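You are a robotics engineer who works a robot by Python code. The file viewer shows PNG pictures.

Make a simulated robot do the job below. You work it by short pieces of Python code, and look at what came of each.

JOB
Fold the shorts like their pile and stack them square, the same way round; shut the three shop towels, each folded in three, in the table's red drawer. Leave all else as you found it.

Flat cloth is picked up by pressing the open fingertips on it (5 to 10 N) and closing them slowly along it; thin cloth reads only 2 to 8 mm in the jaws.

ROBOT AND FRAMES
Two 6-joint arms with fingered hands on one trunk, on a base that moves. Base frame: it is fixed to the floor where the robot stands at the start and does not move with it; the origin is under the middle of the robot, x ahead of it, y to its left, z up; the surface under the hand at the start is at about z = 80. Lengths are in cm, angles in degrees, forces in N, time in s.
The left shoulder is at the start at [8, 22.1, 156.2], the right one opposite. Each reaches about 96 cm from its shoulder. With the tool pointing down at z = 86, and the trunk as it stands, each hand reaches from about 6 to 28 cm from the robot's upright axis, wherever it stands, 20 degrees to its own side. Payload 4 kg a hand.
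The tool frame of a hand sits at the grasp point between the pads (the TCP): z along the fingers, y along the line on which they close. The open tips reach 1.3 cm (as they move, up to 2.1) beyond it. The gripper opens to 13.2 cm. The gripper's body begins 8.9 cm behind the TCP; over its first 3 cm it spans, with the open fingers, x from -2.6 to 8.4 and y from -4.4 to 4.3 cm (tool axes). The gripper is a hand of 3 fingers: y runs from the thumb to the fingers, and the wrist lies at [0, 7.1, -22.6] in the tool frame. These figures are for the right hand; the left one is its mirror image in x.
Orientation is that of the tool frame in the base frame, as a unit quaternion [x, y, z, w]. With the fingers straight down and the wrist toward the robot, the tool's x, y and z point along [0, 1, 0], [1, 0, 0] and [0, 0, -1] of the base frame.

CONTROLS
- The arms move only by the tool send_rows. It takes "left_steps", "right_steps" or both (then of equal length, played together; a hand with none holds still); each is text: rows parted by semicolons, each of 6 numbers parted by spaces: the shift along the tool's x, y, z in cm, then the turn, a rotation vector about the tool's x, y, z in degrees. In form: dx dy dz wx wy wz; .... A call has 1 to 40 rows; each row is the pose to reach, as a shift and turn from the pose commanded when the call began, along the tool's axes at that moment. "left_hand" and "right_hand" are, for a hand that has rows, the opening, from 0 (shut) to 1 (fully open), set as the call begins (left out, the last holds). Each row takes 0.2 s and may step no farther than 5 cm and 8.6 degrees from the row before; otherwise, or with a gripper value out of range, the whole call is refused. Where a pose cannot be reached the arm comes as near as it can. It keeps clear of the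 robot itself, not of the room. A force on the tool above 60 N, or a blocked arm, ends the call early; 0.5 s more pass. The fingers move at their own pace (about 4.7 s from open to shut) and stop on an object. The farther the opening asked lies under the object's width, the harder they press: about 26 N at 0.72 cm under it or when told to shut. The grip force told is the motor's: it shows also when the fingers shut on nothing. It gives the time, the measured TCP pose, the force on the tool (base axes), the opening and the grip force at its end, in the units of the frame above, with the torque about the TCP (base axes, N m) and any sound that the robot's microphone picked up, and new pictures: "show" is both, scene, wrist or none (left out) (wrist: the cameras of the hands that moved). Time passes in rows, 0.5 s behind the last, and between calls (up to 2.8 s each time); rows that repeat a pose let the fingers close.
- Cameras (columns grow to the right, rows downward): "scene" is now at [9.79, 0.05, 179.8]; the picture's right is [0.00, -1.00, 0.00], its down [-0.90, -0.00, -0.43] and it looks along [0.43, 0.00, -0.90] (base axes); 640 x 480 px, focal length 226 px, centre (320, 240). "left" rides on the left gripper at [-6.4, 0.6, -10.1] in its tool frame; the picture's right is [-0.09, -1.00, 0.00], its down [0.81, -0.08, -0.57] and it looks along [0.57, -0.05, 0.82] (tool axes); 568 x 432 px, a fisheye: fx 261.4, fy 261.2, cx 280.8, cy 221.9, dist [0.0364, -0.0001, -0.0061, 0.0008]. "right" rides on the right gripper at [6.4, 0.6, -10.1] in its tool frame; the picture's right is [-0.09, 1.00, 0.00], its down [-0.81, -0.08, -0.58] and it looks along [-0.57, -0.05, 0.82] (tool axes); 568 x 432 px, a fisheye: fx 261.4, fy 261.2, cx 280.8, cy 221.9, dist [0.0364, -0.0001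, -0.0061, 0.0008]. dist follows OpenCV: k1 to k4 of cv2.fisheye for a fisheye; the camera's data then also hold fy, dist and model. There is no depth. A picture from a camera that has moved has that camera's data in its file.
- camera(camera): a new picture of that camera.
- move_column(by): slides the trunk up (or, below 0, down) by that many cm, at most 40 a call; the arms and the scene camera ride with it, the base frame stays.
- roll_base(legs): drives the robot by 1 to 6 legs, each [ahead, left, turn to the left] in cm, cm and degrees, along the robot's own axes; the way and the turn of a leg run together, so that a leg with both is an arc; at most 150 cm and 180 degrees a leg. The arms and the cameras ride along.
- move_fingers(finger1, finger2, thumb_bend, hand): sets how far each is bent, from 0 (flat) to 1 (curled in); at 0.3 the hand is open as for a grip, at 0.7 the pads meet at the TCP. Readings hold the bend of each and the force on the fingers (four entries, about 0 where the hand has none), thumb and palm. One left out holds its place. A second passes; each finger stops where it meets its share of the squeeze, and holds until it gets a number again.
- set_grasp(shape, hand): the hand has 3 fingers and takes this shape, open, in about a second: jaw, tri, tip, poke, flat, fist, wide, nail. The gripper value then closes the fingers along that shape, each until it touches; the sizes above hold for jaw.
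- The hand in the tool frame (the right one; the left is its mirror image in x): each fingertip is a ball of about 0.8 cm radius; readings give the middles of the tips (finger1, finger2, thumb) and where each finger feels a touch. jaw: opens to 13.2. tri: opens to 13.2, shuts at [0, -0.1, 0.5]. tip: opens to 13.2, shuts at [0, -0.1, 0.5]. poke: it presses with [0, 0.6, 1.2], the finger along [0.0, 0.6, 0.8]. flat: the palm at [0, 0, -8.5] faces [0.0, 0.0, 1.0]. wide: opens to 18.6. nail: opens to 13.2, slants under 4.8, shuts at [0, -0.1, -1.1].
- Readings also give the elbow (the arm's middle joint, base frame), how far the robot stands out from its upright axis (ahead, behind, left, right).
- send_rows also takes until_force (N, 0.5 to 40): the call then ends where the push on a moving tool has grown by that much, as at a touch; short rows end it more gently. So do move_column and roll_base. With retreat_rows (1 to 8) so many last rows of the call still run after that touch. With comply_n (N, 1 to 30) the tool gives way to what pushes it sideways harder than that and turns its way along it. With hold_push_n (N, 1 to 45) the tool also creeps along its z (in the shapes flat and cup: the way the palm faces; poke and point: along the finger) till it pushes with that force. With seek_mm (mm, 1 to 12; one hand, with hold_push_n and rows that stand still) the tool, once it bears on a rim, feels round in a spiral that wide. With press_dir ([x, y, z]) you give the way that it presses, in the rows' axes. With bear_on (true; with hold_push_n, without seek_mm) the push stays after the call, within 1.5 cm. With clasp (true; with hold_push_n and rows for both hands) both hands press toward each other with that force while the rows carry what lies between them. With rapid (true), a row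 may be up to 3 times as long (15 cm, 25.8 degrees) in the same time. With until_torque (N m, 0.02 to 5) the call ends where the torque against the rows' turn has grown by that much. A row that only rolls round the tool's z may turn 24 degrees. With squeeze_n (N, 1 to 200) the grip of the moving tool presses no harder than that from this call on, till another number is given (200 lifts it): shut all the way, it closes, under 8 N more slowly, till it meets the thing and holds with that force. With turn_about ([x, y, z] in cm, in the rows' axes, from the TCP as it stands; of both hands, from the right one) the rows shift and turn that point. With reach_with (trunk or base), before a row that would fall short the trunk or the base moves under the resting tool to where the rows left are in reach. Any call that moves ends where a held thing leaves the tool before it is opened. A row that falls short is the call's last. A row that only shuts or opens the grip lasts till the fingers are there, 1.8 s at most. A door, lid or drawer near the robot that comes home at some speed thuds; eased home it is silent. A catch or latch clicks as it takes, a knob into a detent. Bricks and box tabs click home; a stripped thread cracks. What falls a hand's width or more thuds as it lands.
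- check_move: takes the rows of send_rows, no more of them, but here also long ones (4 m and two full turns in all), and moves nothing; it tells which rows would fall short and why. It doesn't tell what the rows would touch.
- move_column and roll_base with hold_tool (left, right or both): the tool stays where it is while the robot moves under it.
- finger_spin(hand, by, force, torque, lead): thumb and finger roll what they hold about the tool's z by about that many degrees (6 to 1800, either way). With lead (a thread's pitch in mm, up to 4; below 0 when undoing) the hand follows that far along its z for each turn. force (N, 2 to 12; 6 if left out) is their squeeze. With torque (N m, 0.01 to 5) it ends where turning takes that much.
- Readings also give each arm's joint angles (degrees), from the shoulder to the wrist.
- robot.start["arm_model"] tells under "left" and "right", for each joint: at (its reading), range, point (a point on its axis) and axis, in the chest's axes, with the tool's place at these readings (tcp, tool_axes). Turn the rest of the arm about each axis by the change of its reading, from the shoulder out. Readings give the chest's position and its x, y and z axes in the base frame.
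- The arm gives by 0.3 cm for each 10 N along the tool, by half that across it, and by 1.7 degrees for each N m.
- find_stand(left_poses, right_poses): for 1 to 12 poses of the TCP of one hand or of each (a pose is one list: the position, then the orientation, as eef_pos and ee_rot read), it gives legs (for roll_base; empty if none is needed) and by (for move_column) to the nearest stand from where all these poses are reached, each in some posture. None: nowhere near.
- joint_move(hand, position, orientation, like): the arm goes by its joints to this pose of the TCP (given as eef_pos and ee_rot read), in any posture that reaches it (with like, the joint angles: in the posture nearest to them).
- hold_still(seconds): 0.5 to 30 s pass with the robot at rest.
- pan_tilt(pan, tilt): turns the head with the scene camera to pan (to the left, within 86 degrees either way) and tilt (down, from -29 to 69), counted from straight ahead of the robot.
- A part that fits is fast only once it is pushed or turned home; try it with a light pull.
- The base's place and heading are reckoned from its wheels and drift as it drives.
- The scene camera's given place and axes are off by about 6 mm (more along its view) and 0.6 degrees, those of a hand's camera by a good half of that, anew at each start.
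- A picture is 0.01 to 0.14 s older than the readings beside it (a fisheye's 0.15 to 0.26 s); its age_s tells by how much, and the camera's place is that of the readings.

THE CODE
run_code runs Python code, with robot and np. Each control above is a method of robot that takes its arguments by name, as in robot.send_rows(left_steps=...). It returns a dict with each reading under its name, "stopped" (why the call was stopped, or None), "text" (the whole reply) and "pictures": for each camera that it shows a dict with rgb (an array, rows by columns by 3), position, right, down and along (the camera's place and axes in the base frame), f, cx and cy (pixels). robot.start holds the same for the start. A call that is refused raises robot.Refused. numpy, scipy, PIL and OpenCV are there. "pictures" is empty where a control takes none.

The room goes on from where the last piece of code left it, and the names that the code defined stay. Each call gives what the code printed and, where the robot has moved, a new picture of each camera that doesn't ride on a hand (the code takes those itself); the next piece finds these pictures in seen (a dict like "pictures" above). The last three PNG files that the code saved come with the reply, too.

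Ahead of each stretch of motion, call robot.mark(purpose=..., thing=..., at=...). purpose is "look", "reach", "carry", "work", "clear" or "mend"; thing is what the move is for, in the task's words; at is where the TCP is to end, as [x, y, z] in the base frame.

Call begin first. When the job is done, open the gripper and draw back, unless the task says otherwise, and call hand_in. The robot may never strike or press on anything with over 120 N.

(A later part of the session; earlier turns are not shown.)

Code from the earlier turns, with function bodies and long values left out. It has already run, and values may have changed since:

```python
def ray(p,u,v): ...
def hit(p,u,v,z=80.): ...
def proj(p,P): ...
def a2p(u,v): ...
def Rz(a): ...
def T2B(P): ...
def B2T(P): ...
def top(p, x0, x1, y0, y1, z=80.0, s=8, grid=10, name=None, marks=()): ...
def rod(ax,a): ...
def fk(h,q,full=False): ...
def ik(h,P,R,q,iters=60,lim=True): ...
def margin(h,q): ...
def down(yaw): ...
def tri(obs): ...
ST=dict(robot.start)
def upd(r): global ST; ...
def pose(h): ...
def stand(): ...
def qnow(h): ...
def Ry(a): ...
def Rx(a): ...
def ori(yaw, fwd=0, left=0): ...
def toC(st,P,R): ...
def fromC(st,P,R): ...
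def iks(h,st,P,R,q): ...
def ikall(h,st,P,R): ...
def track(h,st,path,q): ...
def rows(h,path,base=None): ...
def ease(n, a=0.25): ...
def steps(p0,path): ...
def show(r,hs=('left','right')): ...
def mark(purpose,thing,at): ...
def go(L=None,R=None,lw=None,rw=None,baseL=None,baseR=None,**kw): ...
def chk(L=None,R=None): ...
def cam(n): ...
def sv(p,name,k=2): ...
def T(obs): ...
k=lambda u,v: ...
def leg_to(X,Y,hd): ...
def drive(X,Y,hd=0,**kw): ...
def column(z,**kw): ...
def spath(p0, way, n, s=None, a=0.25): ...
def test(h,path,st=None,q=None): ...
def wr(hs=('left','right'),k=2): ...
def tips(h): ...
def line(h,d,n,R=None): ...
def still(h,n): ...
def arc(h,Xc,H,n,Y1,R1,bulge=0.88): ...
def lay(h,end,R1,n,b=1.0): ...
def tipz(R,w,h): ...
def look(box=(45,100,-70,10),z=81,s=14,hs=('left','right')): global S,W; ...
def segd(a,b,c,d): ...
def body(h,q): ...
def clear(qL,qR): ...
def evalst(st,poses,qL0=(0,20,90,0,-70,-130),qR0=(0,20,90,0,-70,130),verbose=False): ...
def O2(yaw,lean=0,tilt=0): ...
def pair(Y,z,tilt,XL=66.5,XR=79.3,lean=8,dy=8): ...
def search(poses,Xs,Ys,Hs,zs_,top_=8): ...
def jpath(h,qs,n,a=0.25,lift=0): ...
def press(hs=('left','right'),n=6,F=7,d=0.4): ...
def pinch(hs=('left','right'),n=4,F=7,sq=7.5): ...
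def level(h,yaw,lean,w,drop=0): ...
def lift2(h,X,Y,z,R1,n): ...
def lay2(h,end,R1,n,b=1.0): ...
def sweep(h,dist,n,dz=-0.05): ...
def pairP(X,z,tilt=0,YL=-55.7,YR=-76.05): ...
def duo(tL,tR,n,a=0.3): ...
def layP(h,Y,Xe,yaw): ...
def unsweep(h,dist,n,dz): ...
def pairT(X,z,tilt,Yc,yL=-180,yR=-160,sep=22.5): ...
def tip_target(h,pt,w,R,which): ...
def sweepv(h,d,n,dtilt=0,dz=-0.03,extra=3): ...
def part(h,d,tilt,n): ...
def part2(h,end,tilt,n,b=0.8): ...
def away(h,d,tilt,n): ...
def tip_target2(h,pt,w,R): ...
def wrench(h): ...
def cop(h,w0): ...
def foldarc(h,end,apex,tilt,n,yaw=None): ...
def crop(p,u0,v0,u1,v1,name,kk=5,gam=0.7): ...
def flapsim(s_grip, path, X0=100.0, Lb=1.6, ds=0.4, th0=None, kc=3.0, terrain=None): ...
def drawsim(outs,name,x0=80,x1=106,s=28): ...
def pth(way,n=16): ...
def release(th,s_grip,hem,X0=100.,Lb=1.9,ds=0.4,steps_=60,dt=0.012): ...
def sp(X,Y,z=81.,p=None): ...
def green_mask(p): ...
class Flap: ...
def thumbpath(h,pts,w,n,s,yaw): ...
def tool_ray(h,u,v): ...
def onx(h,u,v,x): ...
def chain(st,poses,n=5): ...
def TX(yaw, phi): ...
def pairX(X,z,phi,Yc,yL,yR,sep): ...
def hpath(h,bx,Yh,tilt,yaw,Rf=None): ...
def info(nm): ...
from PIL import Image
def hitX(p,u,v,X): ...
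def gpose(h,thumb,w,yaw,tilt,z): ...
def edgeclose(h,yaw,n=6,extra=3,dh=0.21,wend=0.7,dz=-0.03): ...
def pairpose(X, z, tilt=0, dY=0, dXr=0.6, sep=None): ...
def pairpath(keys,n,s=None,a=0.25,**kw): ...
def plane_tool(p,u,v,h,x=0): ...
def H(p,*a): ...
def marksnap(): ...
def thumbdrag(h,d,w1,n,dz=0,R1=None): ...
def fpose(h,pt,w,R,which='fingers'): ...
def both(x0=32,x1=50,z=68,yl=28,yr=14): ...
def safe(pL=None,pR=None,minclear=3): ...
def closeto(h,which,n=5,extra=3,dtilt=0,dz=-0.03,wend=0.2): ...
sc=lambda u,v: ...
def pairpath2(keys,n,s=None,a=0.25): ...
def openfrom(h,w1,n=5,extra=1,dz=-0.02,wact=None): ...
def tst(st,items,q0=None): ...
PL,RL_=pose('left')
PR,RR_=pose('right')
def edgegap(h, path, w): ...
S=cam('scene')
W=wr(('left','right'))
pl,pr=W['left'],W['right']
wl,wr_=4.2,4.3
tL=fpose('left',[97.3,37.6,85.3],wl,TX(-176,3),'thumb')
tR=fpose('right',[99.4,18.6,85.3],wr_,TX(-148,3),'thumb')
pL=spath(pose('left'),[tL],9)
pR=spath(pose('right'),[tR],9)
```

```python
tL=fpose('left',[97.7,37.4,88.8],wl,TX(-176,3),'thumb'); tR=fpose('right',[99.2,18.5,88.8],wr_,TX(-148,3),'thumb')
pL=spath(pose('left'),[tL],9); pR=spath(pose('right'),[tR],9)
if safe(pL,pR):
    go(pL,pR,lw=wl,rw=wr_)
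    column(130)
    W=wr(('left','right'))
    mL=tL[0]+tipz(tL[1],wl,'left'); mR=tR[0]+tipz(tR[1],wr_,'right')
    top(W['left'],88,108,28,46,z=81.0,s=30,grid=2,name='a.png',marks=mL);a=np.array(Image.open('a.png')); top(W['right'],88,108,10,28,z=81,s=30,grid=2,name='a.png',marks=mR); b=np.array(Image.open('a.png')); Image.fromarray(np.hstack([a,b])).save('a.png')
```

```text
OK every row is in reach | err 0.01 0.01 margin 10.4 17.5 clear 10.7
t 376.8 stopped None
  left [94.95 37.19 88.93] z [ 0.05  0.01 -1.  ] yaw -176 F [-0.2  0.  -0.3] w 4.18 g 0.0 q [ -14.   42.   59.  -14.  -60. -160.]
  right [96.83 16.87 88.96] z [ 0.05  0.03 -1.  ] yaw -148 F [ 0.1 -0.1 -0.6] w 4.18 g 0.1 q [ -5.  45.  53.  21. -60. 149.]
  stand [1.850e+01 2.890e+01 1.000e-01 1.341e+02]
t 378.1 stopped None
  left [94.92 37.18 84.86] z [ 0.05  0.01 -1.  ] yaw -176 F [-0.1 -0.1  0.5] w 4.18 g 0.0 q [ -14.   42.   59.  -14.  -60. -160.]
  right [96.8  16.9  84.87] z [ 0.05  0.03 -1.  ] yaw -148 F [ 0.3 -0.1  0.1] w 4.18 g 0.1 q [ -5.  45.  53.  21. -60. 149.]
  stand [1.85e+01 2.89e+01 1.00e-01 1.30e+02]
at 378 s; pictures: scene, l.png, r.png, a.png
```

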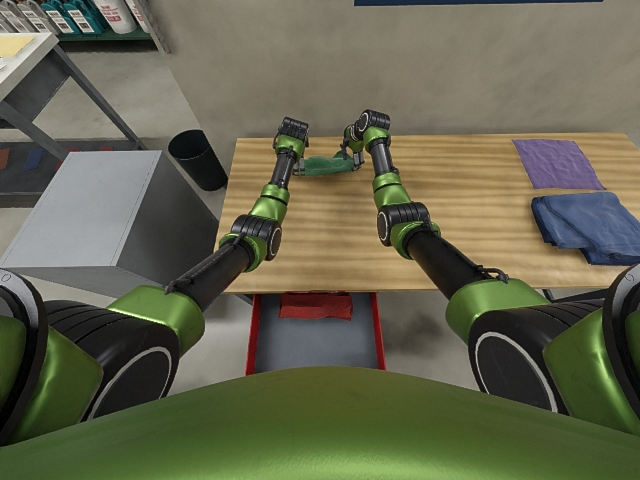

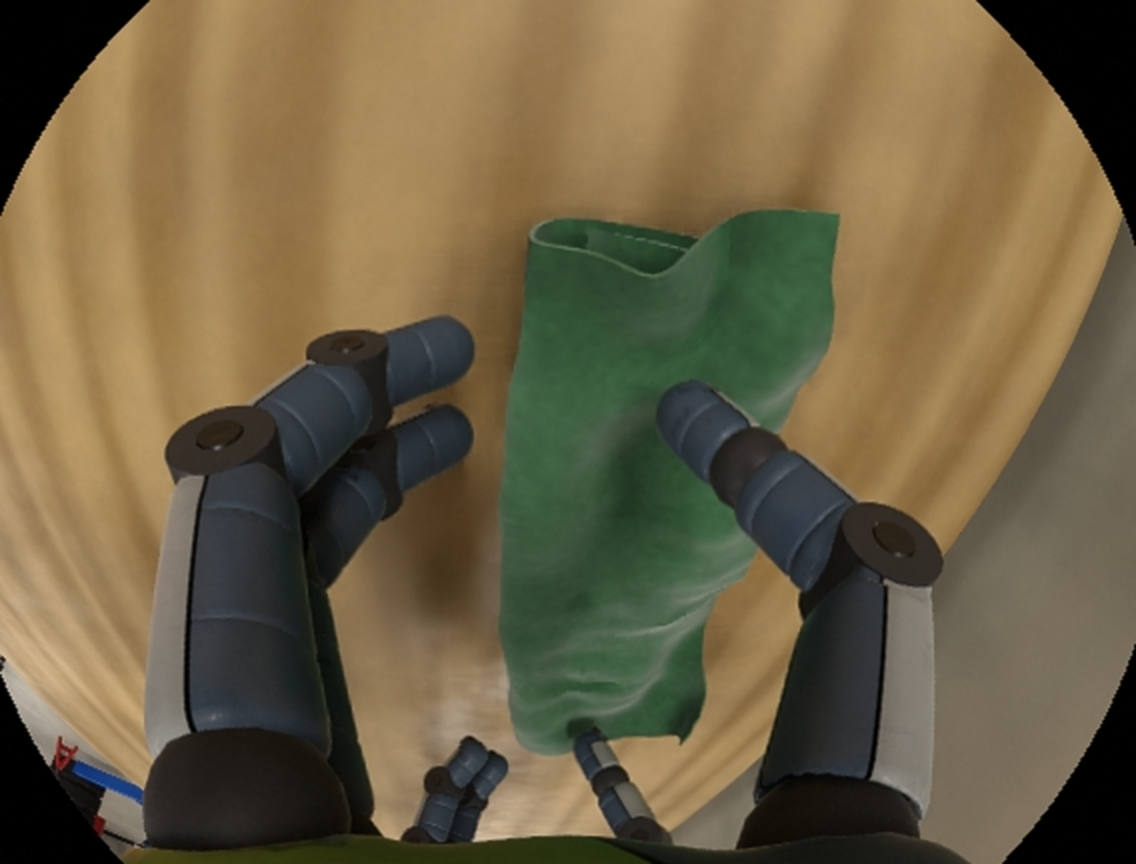

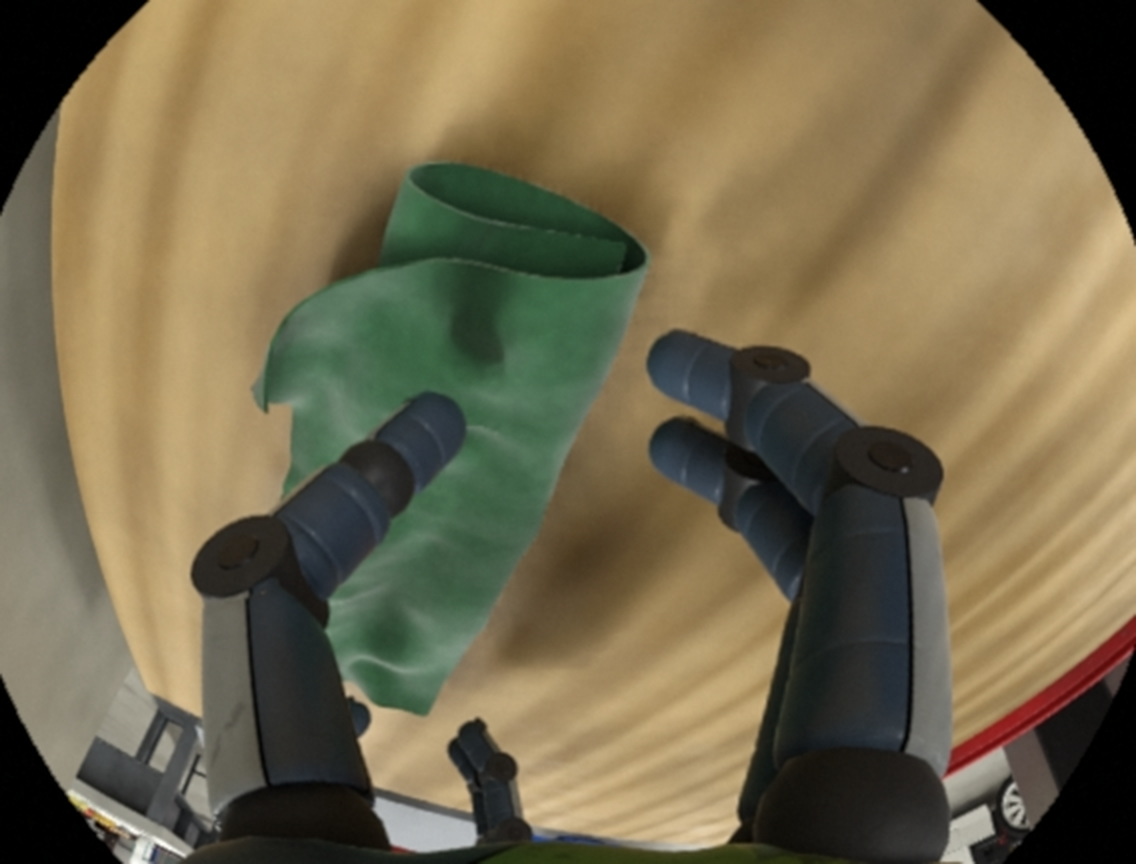

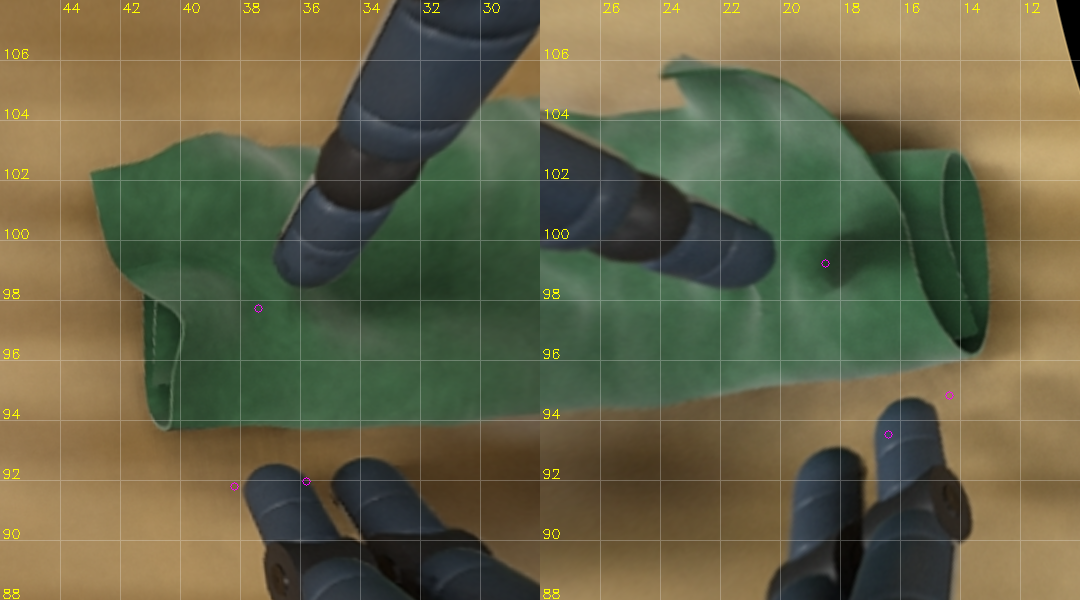

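```python
w0={h:wrench(h) for h in ('left','right')}
tL=fpose('left',[96.9,37.5,81.95],4.18,TX(-176,2.2),'thumb'); tR=fpose('right',[98.6,18.3,81.95],4.18,TX(-148,2.0),'thumb')
pL=spath(pose('left'),[tL],5); pR=spath(pose('right'),[tR],5)
if safe(pL+[(tL[0]+[1.8,0,-0.7],tL[1])],pR+[(tR[0]+[1.5,0.9,-0.7],tR[1])]):
    go(pL,pR)
    press(n=5,F=6,d=0.55)
    for h in ('left','right'): cop(h,w0[h]); print(tips(h).round(2), ST[h+'_finger forces'])
    W=wr(('left','right'))
```

```text
OK every row is in reach | err 0.01 0.01 margin 12.3 23.7 clear 10.0
t 379.5 stopped None
  left [93.99 37.29 82.21] z [ 0.04  0.   -1.  ] yaw -176 F [-0.1 -0.7  0.5] w 4.18 g 0.0 q [ -14.   40.   58.  -14.  -58. -160.]
  right [96.07 16.73 82.23] z [ 0.03  0.02 -1.  ] yaw -148 F [ 0.4 -0.1 -0.2] w 4.19 g 0.0 q [ -5.  44.  51.  20. -58. 148.]
  stand [1.85e+01 2.89e+01 1.00e-01 1.30e+02]
t 381.3 stopped None
  left [94.01 37.28 81.54] z [ 0.04  0.   -1.  ] yaw -176 F [-1.1 -1.   7. ] w 4.22 g 0.0 q [ -14.   40.   56.  -14.  -56. -159.]
  right [96.13 16.72 81.48] z [ 0.03  0.02 -1.  ] yaw -148 F [ 0.2 -0.2  5.9] w 4.46 g 0.0 q [ -5.  45.  48.  21. -56. 148.]
  stand [1.83e+01 2.89e+01 1.00e-01 1.30e+02]
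left F [-1.  -0.9  6.5] cop toward fingers (cm): 0.76
[[91.07 38.31 80.9 ]
 [91.29 35.93 80.94]
 [97.09 37.58 81.28]] [4.4, 1.8, 0.1, 0.1, 0.1, 0.1]
right F [-0.1 -0.1  5.8] cop toward fingers (cm): 3.83
[[94.22 14.17 80.82]
 [93.08 16.24 80.86]
 [98.78 18.34 81.29]] [0.7, 5.3, 0.0, 0.0, 0.1, 0.1]
at 381 s; pictures: scene, l.png, r.png
```

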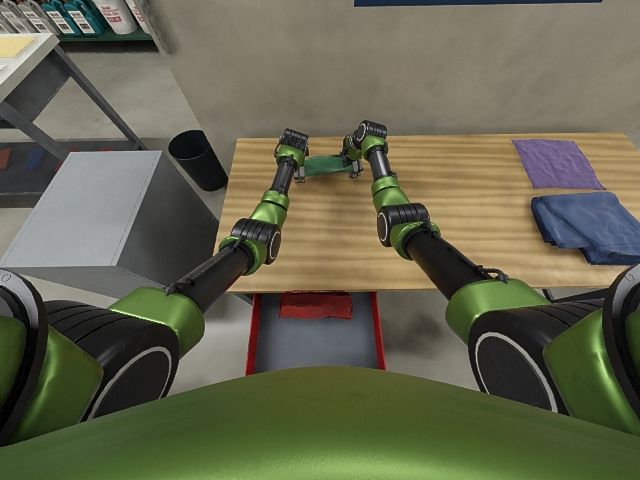

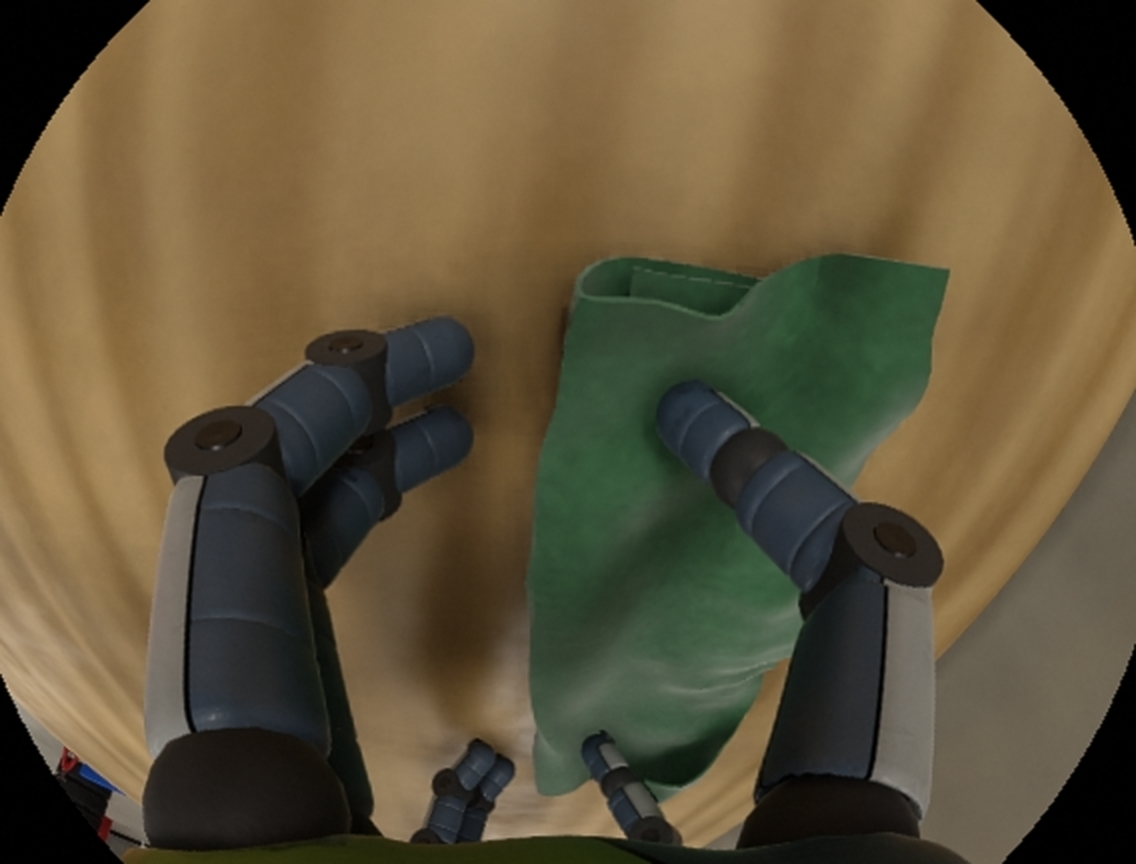

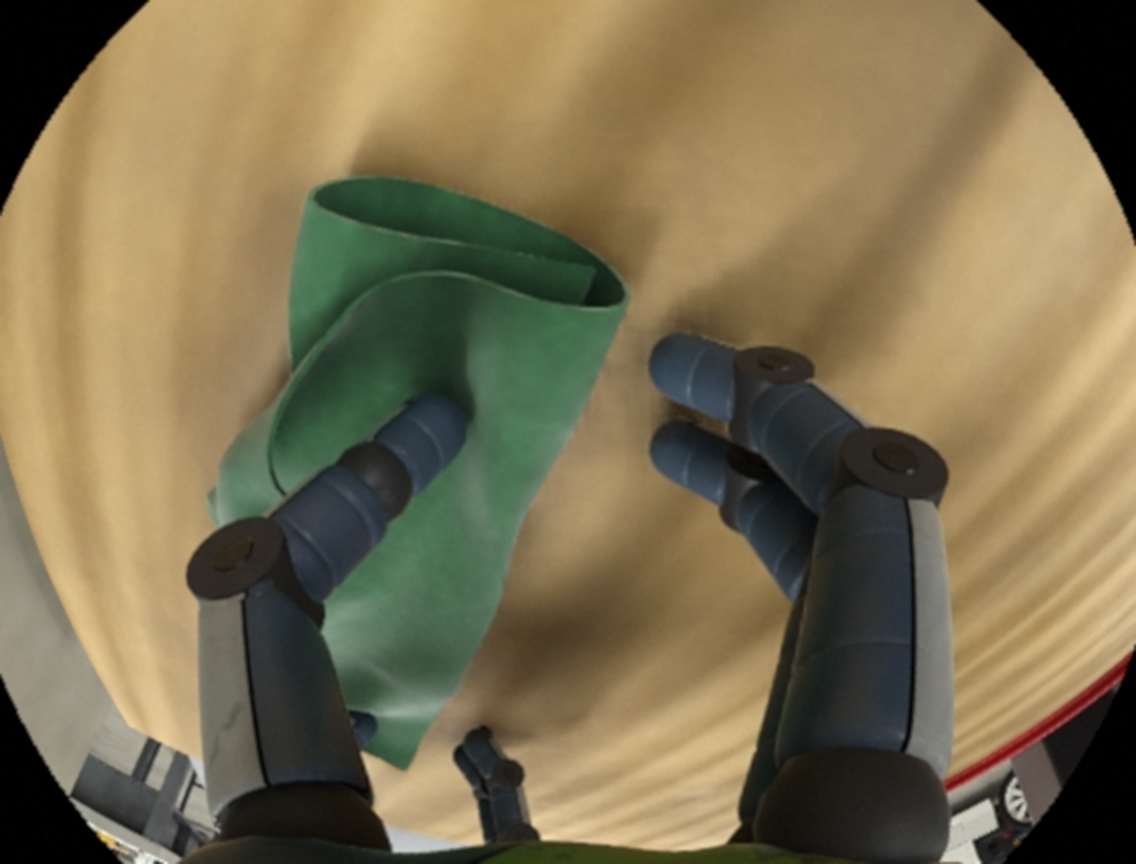

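```python
pL=edgeclose('left',-176,n=7,extra=2,dh=0.1,dz=-0.1,wend=0.5); pR=edgeclose('right',-148,n=7,extra=2,dh=0.08,dz=-0.15,wend=0.5)
if safe(pL,pR):
    go(pL,pR,lw=0,rw=0,hold_push_n=6,squeeze_n=14)
    for h in ('left','right'): print(tips(h).round(2))
    mark('carry','green shop towel',[25,41,69])
    go(line('left',[-1.5,-0.15,3.5],5),line('right',[-1.9,0.15,3.5],5))
    look(box=(85,115,5,52),z=82,s=20)
```

```text
OK every row is in reach | err 0.01 0.01 margin 12.8 25.2 clear 9.9
t 383.7 stopped None
  left [95.9  37.34 81.52] z [ 0.03 -0.   -1.  ] yaw -176 F [-0.7 -1.1  4.1] w 0.7 g 13.7 q [ -13.   45.   48.  -14.  -53. -159.]
  right [97.94 17.87 81.59] z [ 0.03  0.02 -1.  ] yaw -148 F [0.2 0.3 7.3] w 0.0 g 13.9 q [ -6.  51.  37.  22. -51. 145.]
  stand [1.83e+01 2.89e+01 1.00e-01 1.30e+02]
[[95.14 38.52 81.05]
 [95.09 36.09 81.12]
 [96.93 37.45 81.35]]
[[97.86 16.31 80.95]
 [96.79 18.44 80.99]
 [98.81 18.44 81.1 ]]
t 385.5 stopped None
  left [94.35 37.29 84.8 ] z [ 0.03  0.   -1.  ] yaw -176 F [ 0.1 -0.7 -1. ] w 0.59 g 14.4 q [ -13.   41.   60.  -13.  -62. -161.]
  right [95.91 17.93 84.64] z [ 0.02  0.02 -1.  ] yaw -148 F [ 0.3 -0.4 -0.8] w 0.0 g 14.1 q [ -6.  45.  54.  20. -61. 150.]
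  stand [1.85e+01 2.89e+01 1.00e-01 1.30e+02]
LOG 79
at 386 s; pictures: scene, l.png, r.png, a.png
```

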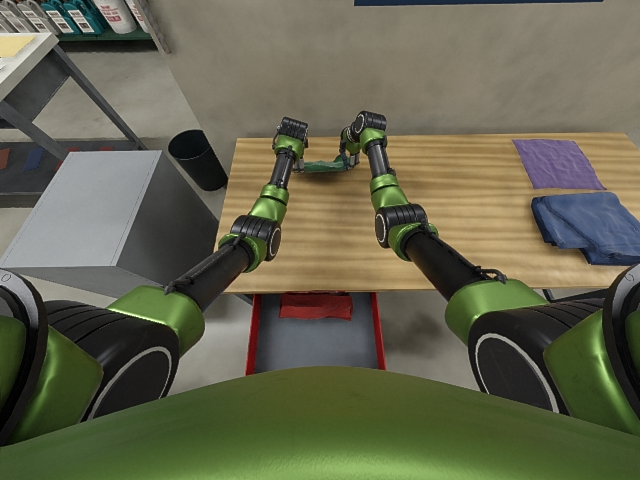

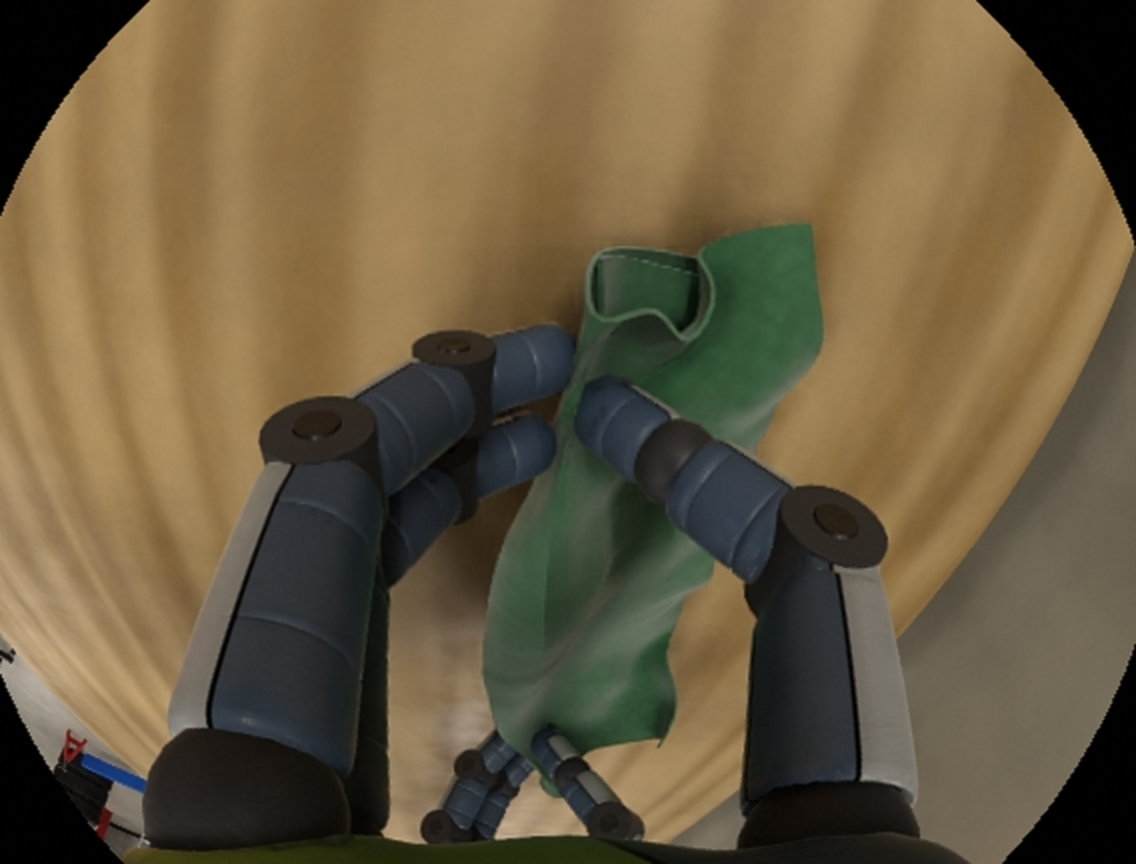

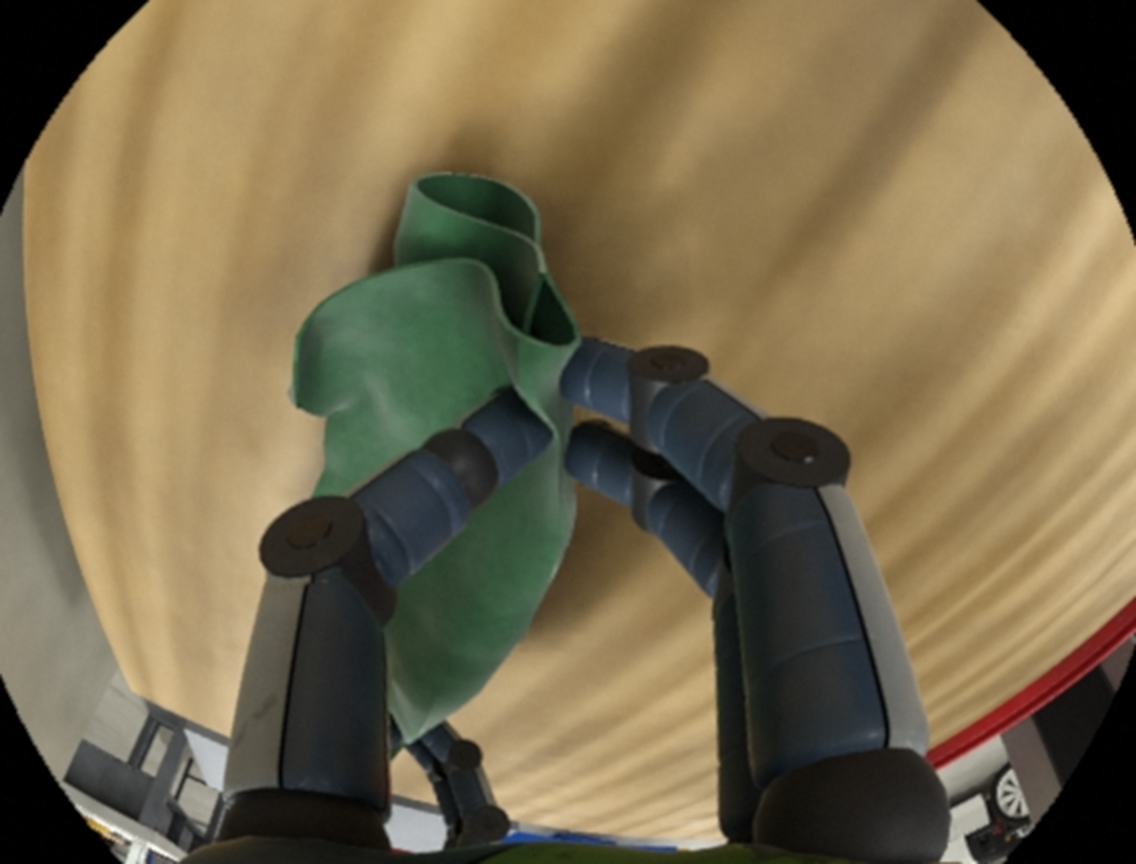

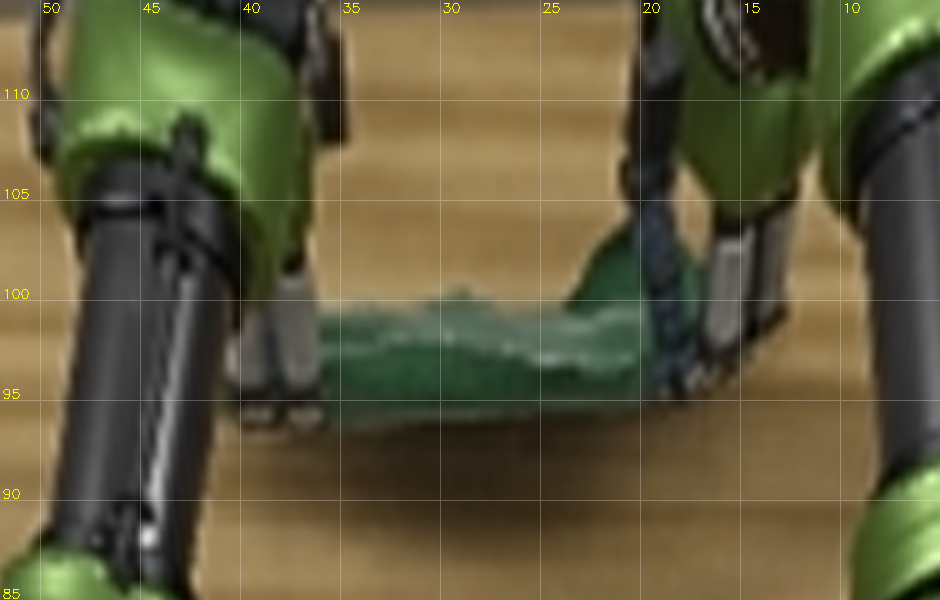

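```python
for ch in (130,134):
  for bt in (0,-12,-22):
    it=[(h,spath((np.array([45,Y,90.]),ori(yw)),[(np.array([30,Y,78.]),ori(yw,bt)),(np.array([24.3,Y,68.6]),ori(yw,bt))],12)) for h,Y,yw in (('left',40.5,-181),('right',21,-146))]
    st=np.array([-8.3,28.8,0,ch]); o=[]
    for h,p in it:
        qs,es=track(h,st,p,qnow(h)); o.append((round(es.max(),2),round(min(margin(h,x) for x in qs)),qs[-1].round(0).tolist()))
    print(ch,bt,o)
PL,RL_=pose('left'); PR,RR_=pose('right'); print(np.linalg.norm(PR-PL))
```

```text
130 0 [(np.float64(0.01), 3, [-30.0, -27.0, 117.0, -22.0, -56.0, -144.0]), (np.float64(0.41), 0, [-29.0, -25.0, 116.0, 4.0, -51.0, 172.0])]
130 -12 [(np.float64(0.01), 3, [-24.0, -20.0, 114.0, -11.0, -68.0, -155.0]), (np.float64(0.01), 2, [-24.0, -19.0, 113.0, 12.0, -66.0, 170.0])]
130 -22 [(np.float64(0.02), 3, [-21.0, -15.0, 110.0, -6.0, -78.0, -160.0]), (np.float64(0.02), 1, [-20.0, -13.0, 108.0, 16.0, -76.0, 169.0])]
134 0 [(np.float64(0.01), 4, [-30.0, -26.0, 110.0, -24.0, -50.0, -141.0]), (np.float64(0.14), 0, [-29.0, -24.0, 109.0, 5.0, -45.0, 172.0])]
134 -12 [(np.float64(0.01), 4, [-24.0, -20.0, 107.0, -12.0, -62.0, -153.0]), (np.float64(0.01), 4, [-24.0, -18.0, 105.0, 12.0, -59.0, 168.0])]
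134 -22 [(np.float64(0.02), 4, [-21.0, -14.0, 103.0, -6.0, -72.0, -159.0]), (np.float64(0.02), 3, [-20.0, -12.0, 101.0, 16.0, -70.0, 167.0])]
19.42635323471701
at 386 s; pictures: none, as the robot has not moved
```

```python
tL=(np.array([70.5,39.8,90.5]),ori(-180,0)); tR=(np.array([70.9,20.45,90.4]),ori(-146,0))
pL=spath((PL,RL_),[(PL+[-6,0.6,3],TX(-177,1)),tL],16); pR=spath((PR,RR_),[(PR+[-6.3,0.6,3.1],TX(-148,1)),tR],16)
print([round(float(np.linalg.norm(a[0]-b[0])),2) for a,b in zip(pL,pR)][::3])
if safe(pL,pR):
    go(pL,pR)
    drive(-7.8,28.8,0)
    look(box=(15,60,5,55),z=67.8,s=20)
```

```text
[19.43, 19.41, 19.39, 19.37, 19.36, 19.35]
OK every row is in reach | err 0.02 0.01 margin 4.7 7.2 clear 9.3
t 389.4 stopped None
  left [70.47 39.75 90.38] z [ 0. -0. -1.] yaw -180 F [ 0.2 -0.2 -0.4] w 0.59 g 14.4 q [ -17.   10.  120.  -11.  -92. -167.]
  right [70.85 20.5  90.35] z [-0. -0. -1.] yaw -146 F [ 0.6  0.  -0.5] w 0.0 g 14.0 q [-14.  12. 118.  12. -92. 165.]
  stand [1.83e+01 2.89e+01 1.00e-01 1.30e+02]
leg [-26.1, -0.1, -0.09]
t 392.1 stopped None
  left [44.55 39.15 90.38] z [ 0. -0. -1.] yaw 180 F [-0.5 -0.7 -0.2] w 0.59 g 13.8 q [ -17.   10.  120.  -11.  -92. -167.]
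  right [44.74 19.89 90.31] z [-0. -0. -1.] yaw -147 F [ 0.5  0.3 -0.9] w 0.0 g 14.1 q [-14.  12. 118.  12. -92. 165.]
  stand [ -7.7  28.8  -0.4 130. ]
LOG 80
at 392 s; pictures: scene, l.png, r.png, a.png
```

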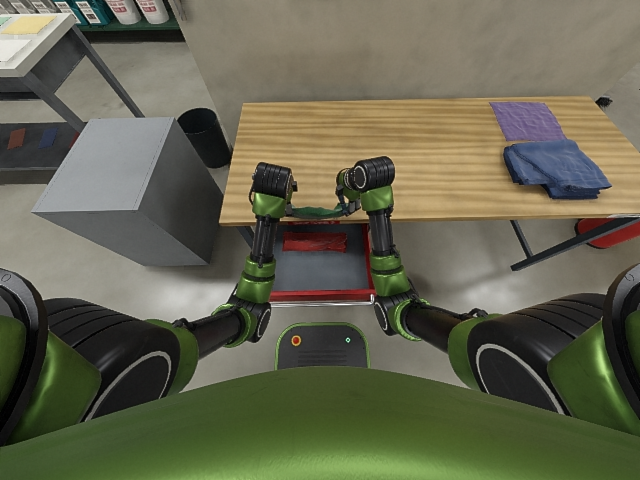

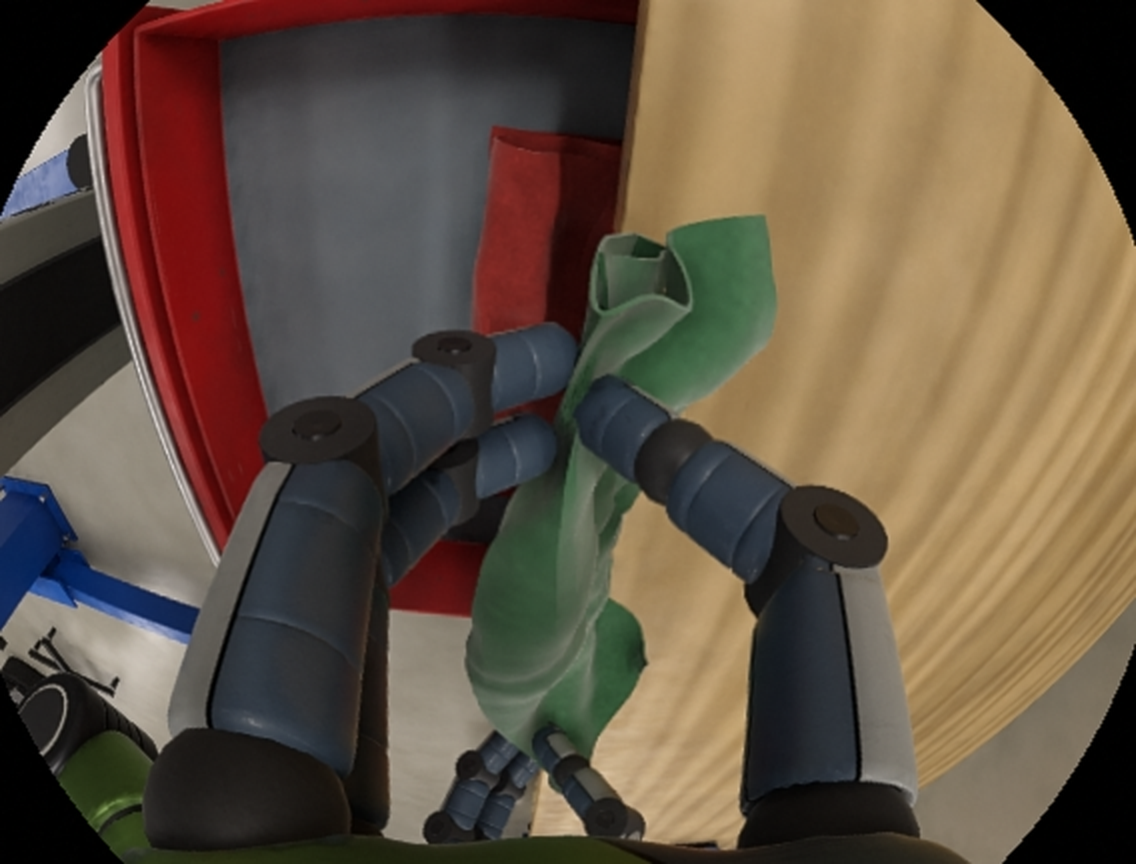

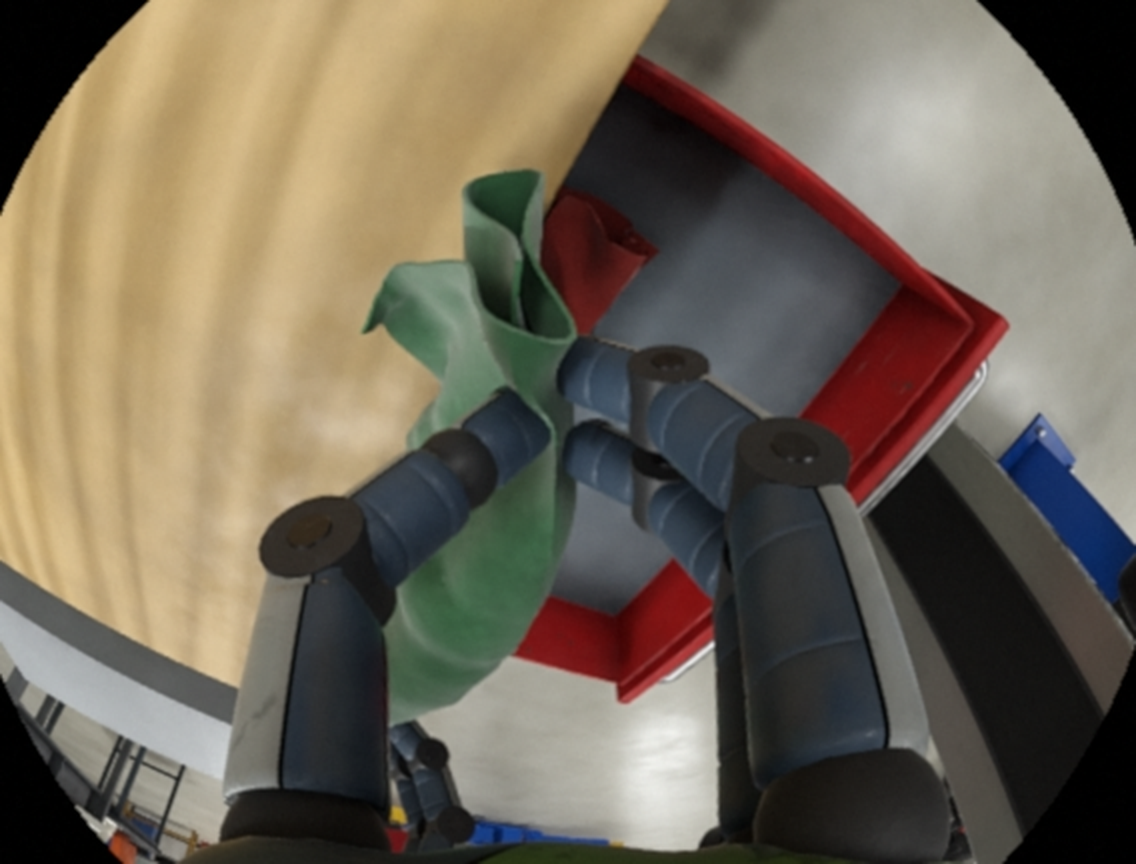

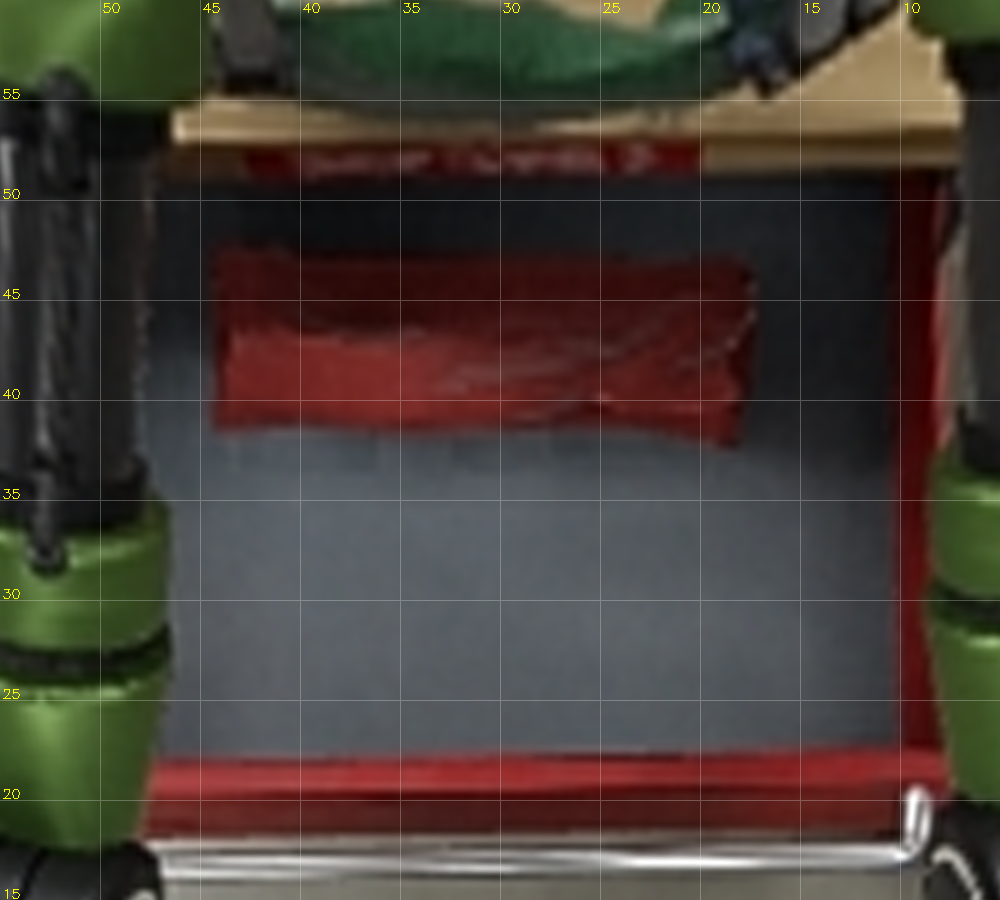

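```python
pl,pr=W['left'],W['right']
print('front wall',H(pl,(219,42,67.0),(262,420,67.0)),H(pr,(902,286,67.0),(802,415,67)),'rim',H(pl,(135,32,75),(150,230,75)),H(pr,(972,325,75)))
print('red near',H(pl,(493,127,67.1),(475,300,68)),H(pr,(658,248,67.1)), 'edge',H(pl,(640,30,80.2)),H(pr,(655,20,80.2)))
def frontgap(h,path,w,Xw=21.3):
    j=5.05+0.36*w
    pts=[np.array([x,(w/2+1.65),0.5])*(1-t)+np.array([x,j,-4.0])*t for t in np.linspace(0,1,5) for x in (-2.1,2.1)]+[np.array([x,j,-4.0])*(1-t)+np.array([x,4.4,-8.9])*t for t in np.linspace(0,1,6) for x in (-2.2,2.2)]+[np.array([x,4.4,-11]) for x in (-2.6,2.6)]
    g=99
    for P,R in path:
        Q=P+np.array(pts)@R.T; m=(Q[:,2]<76.7)
        if m.any(): g=min(g,Q[m,0].min()-Xw)
    return round(g,2)
def gp(X,z,tl,yr=-142,yl=-181): return (np.array([X,40.4,z]),ori(yl,tl)),(np.array([X+0.4,21.15,z]),ori(yr,tl))
keys=[gp(35.5,84,0,-144),gp(32.3,76.3,0),gp(30.2,72.6,-2),gp(28.0,70.1,-6),gp(26.4,68.9,-10)]
pL=spath(pose('left'),[q[0] for q in keys],24,s=[0,0.3,0.56,0.72,0.87,1],a=0.2); pR=spath(pose('right'),[q[1] for q in keys],24,s=[0,0.3,0.56,0.72,0.87,1],a=0.2)
print(frontgap('left',pL,0.6),frontgap('right',pR,0.2),edgegap('left',pL,0.6),edgegap('right',pR,0.2))
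ok=safe(pL,pR)
```

```text
front wall [(21.3, 51.7, 67.0), (20.7, 22.3, 67.0)] [(21.2, 10.5, 67.0), (21.1, 23.4, 67.0)] rim [(20.9, 52.1, 75.0), (20.8, 40.6, 75.0)] [(21.1, 10.0, 75.0)]
red near [(39.9, 44.9, 67.1), (39.3, 33.8, 68.0)] [(38.6, 18.3, 67.1)] edge [(46.3, 49.3, 80.2)] [(46.7, 9.2, 80.2)]
0.57 0.89 8.74 9.56
OK every row is in reach | err 0.02 0.02 margin 5.0 6.3 clear 9.5
at 392 s; pictures: scene
```

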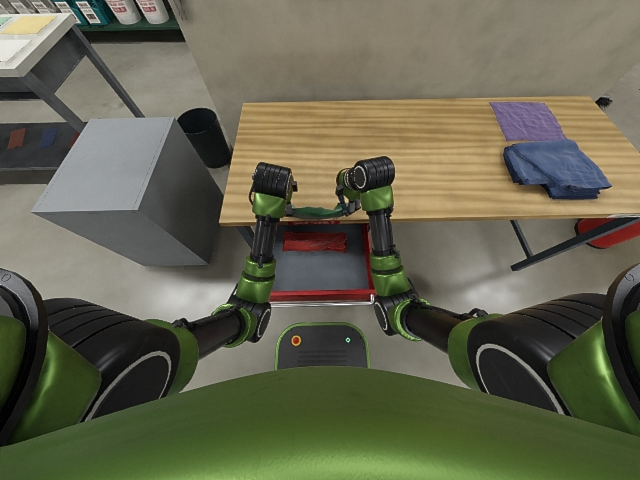

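```python
mark('carry','green shop towel',pL[-1][0])
go(pL,pR)
look(box=(15,60,5,55),z=67.8,s=20); both(20,38,z=67.8,yl=29,yr=14)
```

```text
t 397.8 stopped None
  left [26.36 40.43 69.03] z [-0.17  0.   -0.98] yaw 179 F [ 0.5 -0.4  2.5] w 0.58 g 13.9 q [ -24.  -20.  114.  -12.  -67. -155.]
  right [26.79 21.19 68.93] z [-0.17 -0.   -0.99] yaw -142 F [0.1 0.  0.8] w 0.0 g 14.6 q [-22. -17. 112.  14. -65. 164.]
  stand [ -8.   28.8  -0.4 130. ]
LOG 81
at 398 s; pictures: scene, l.png, r.png, a.png
```

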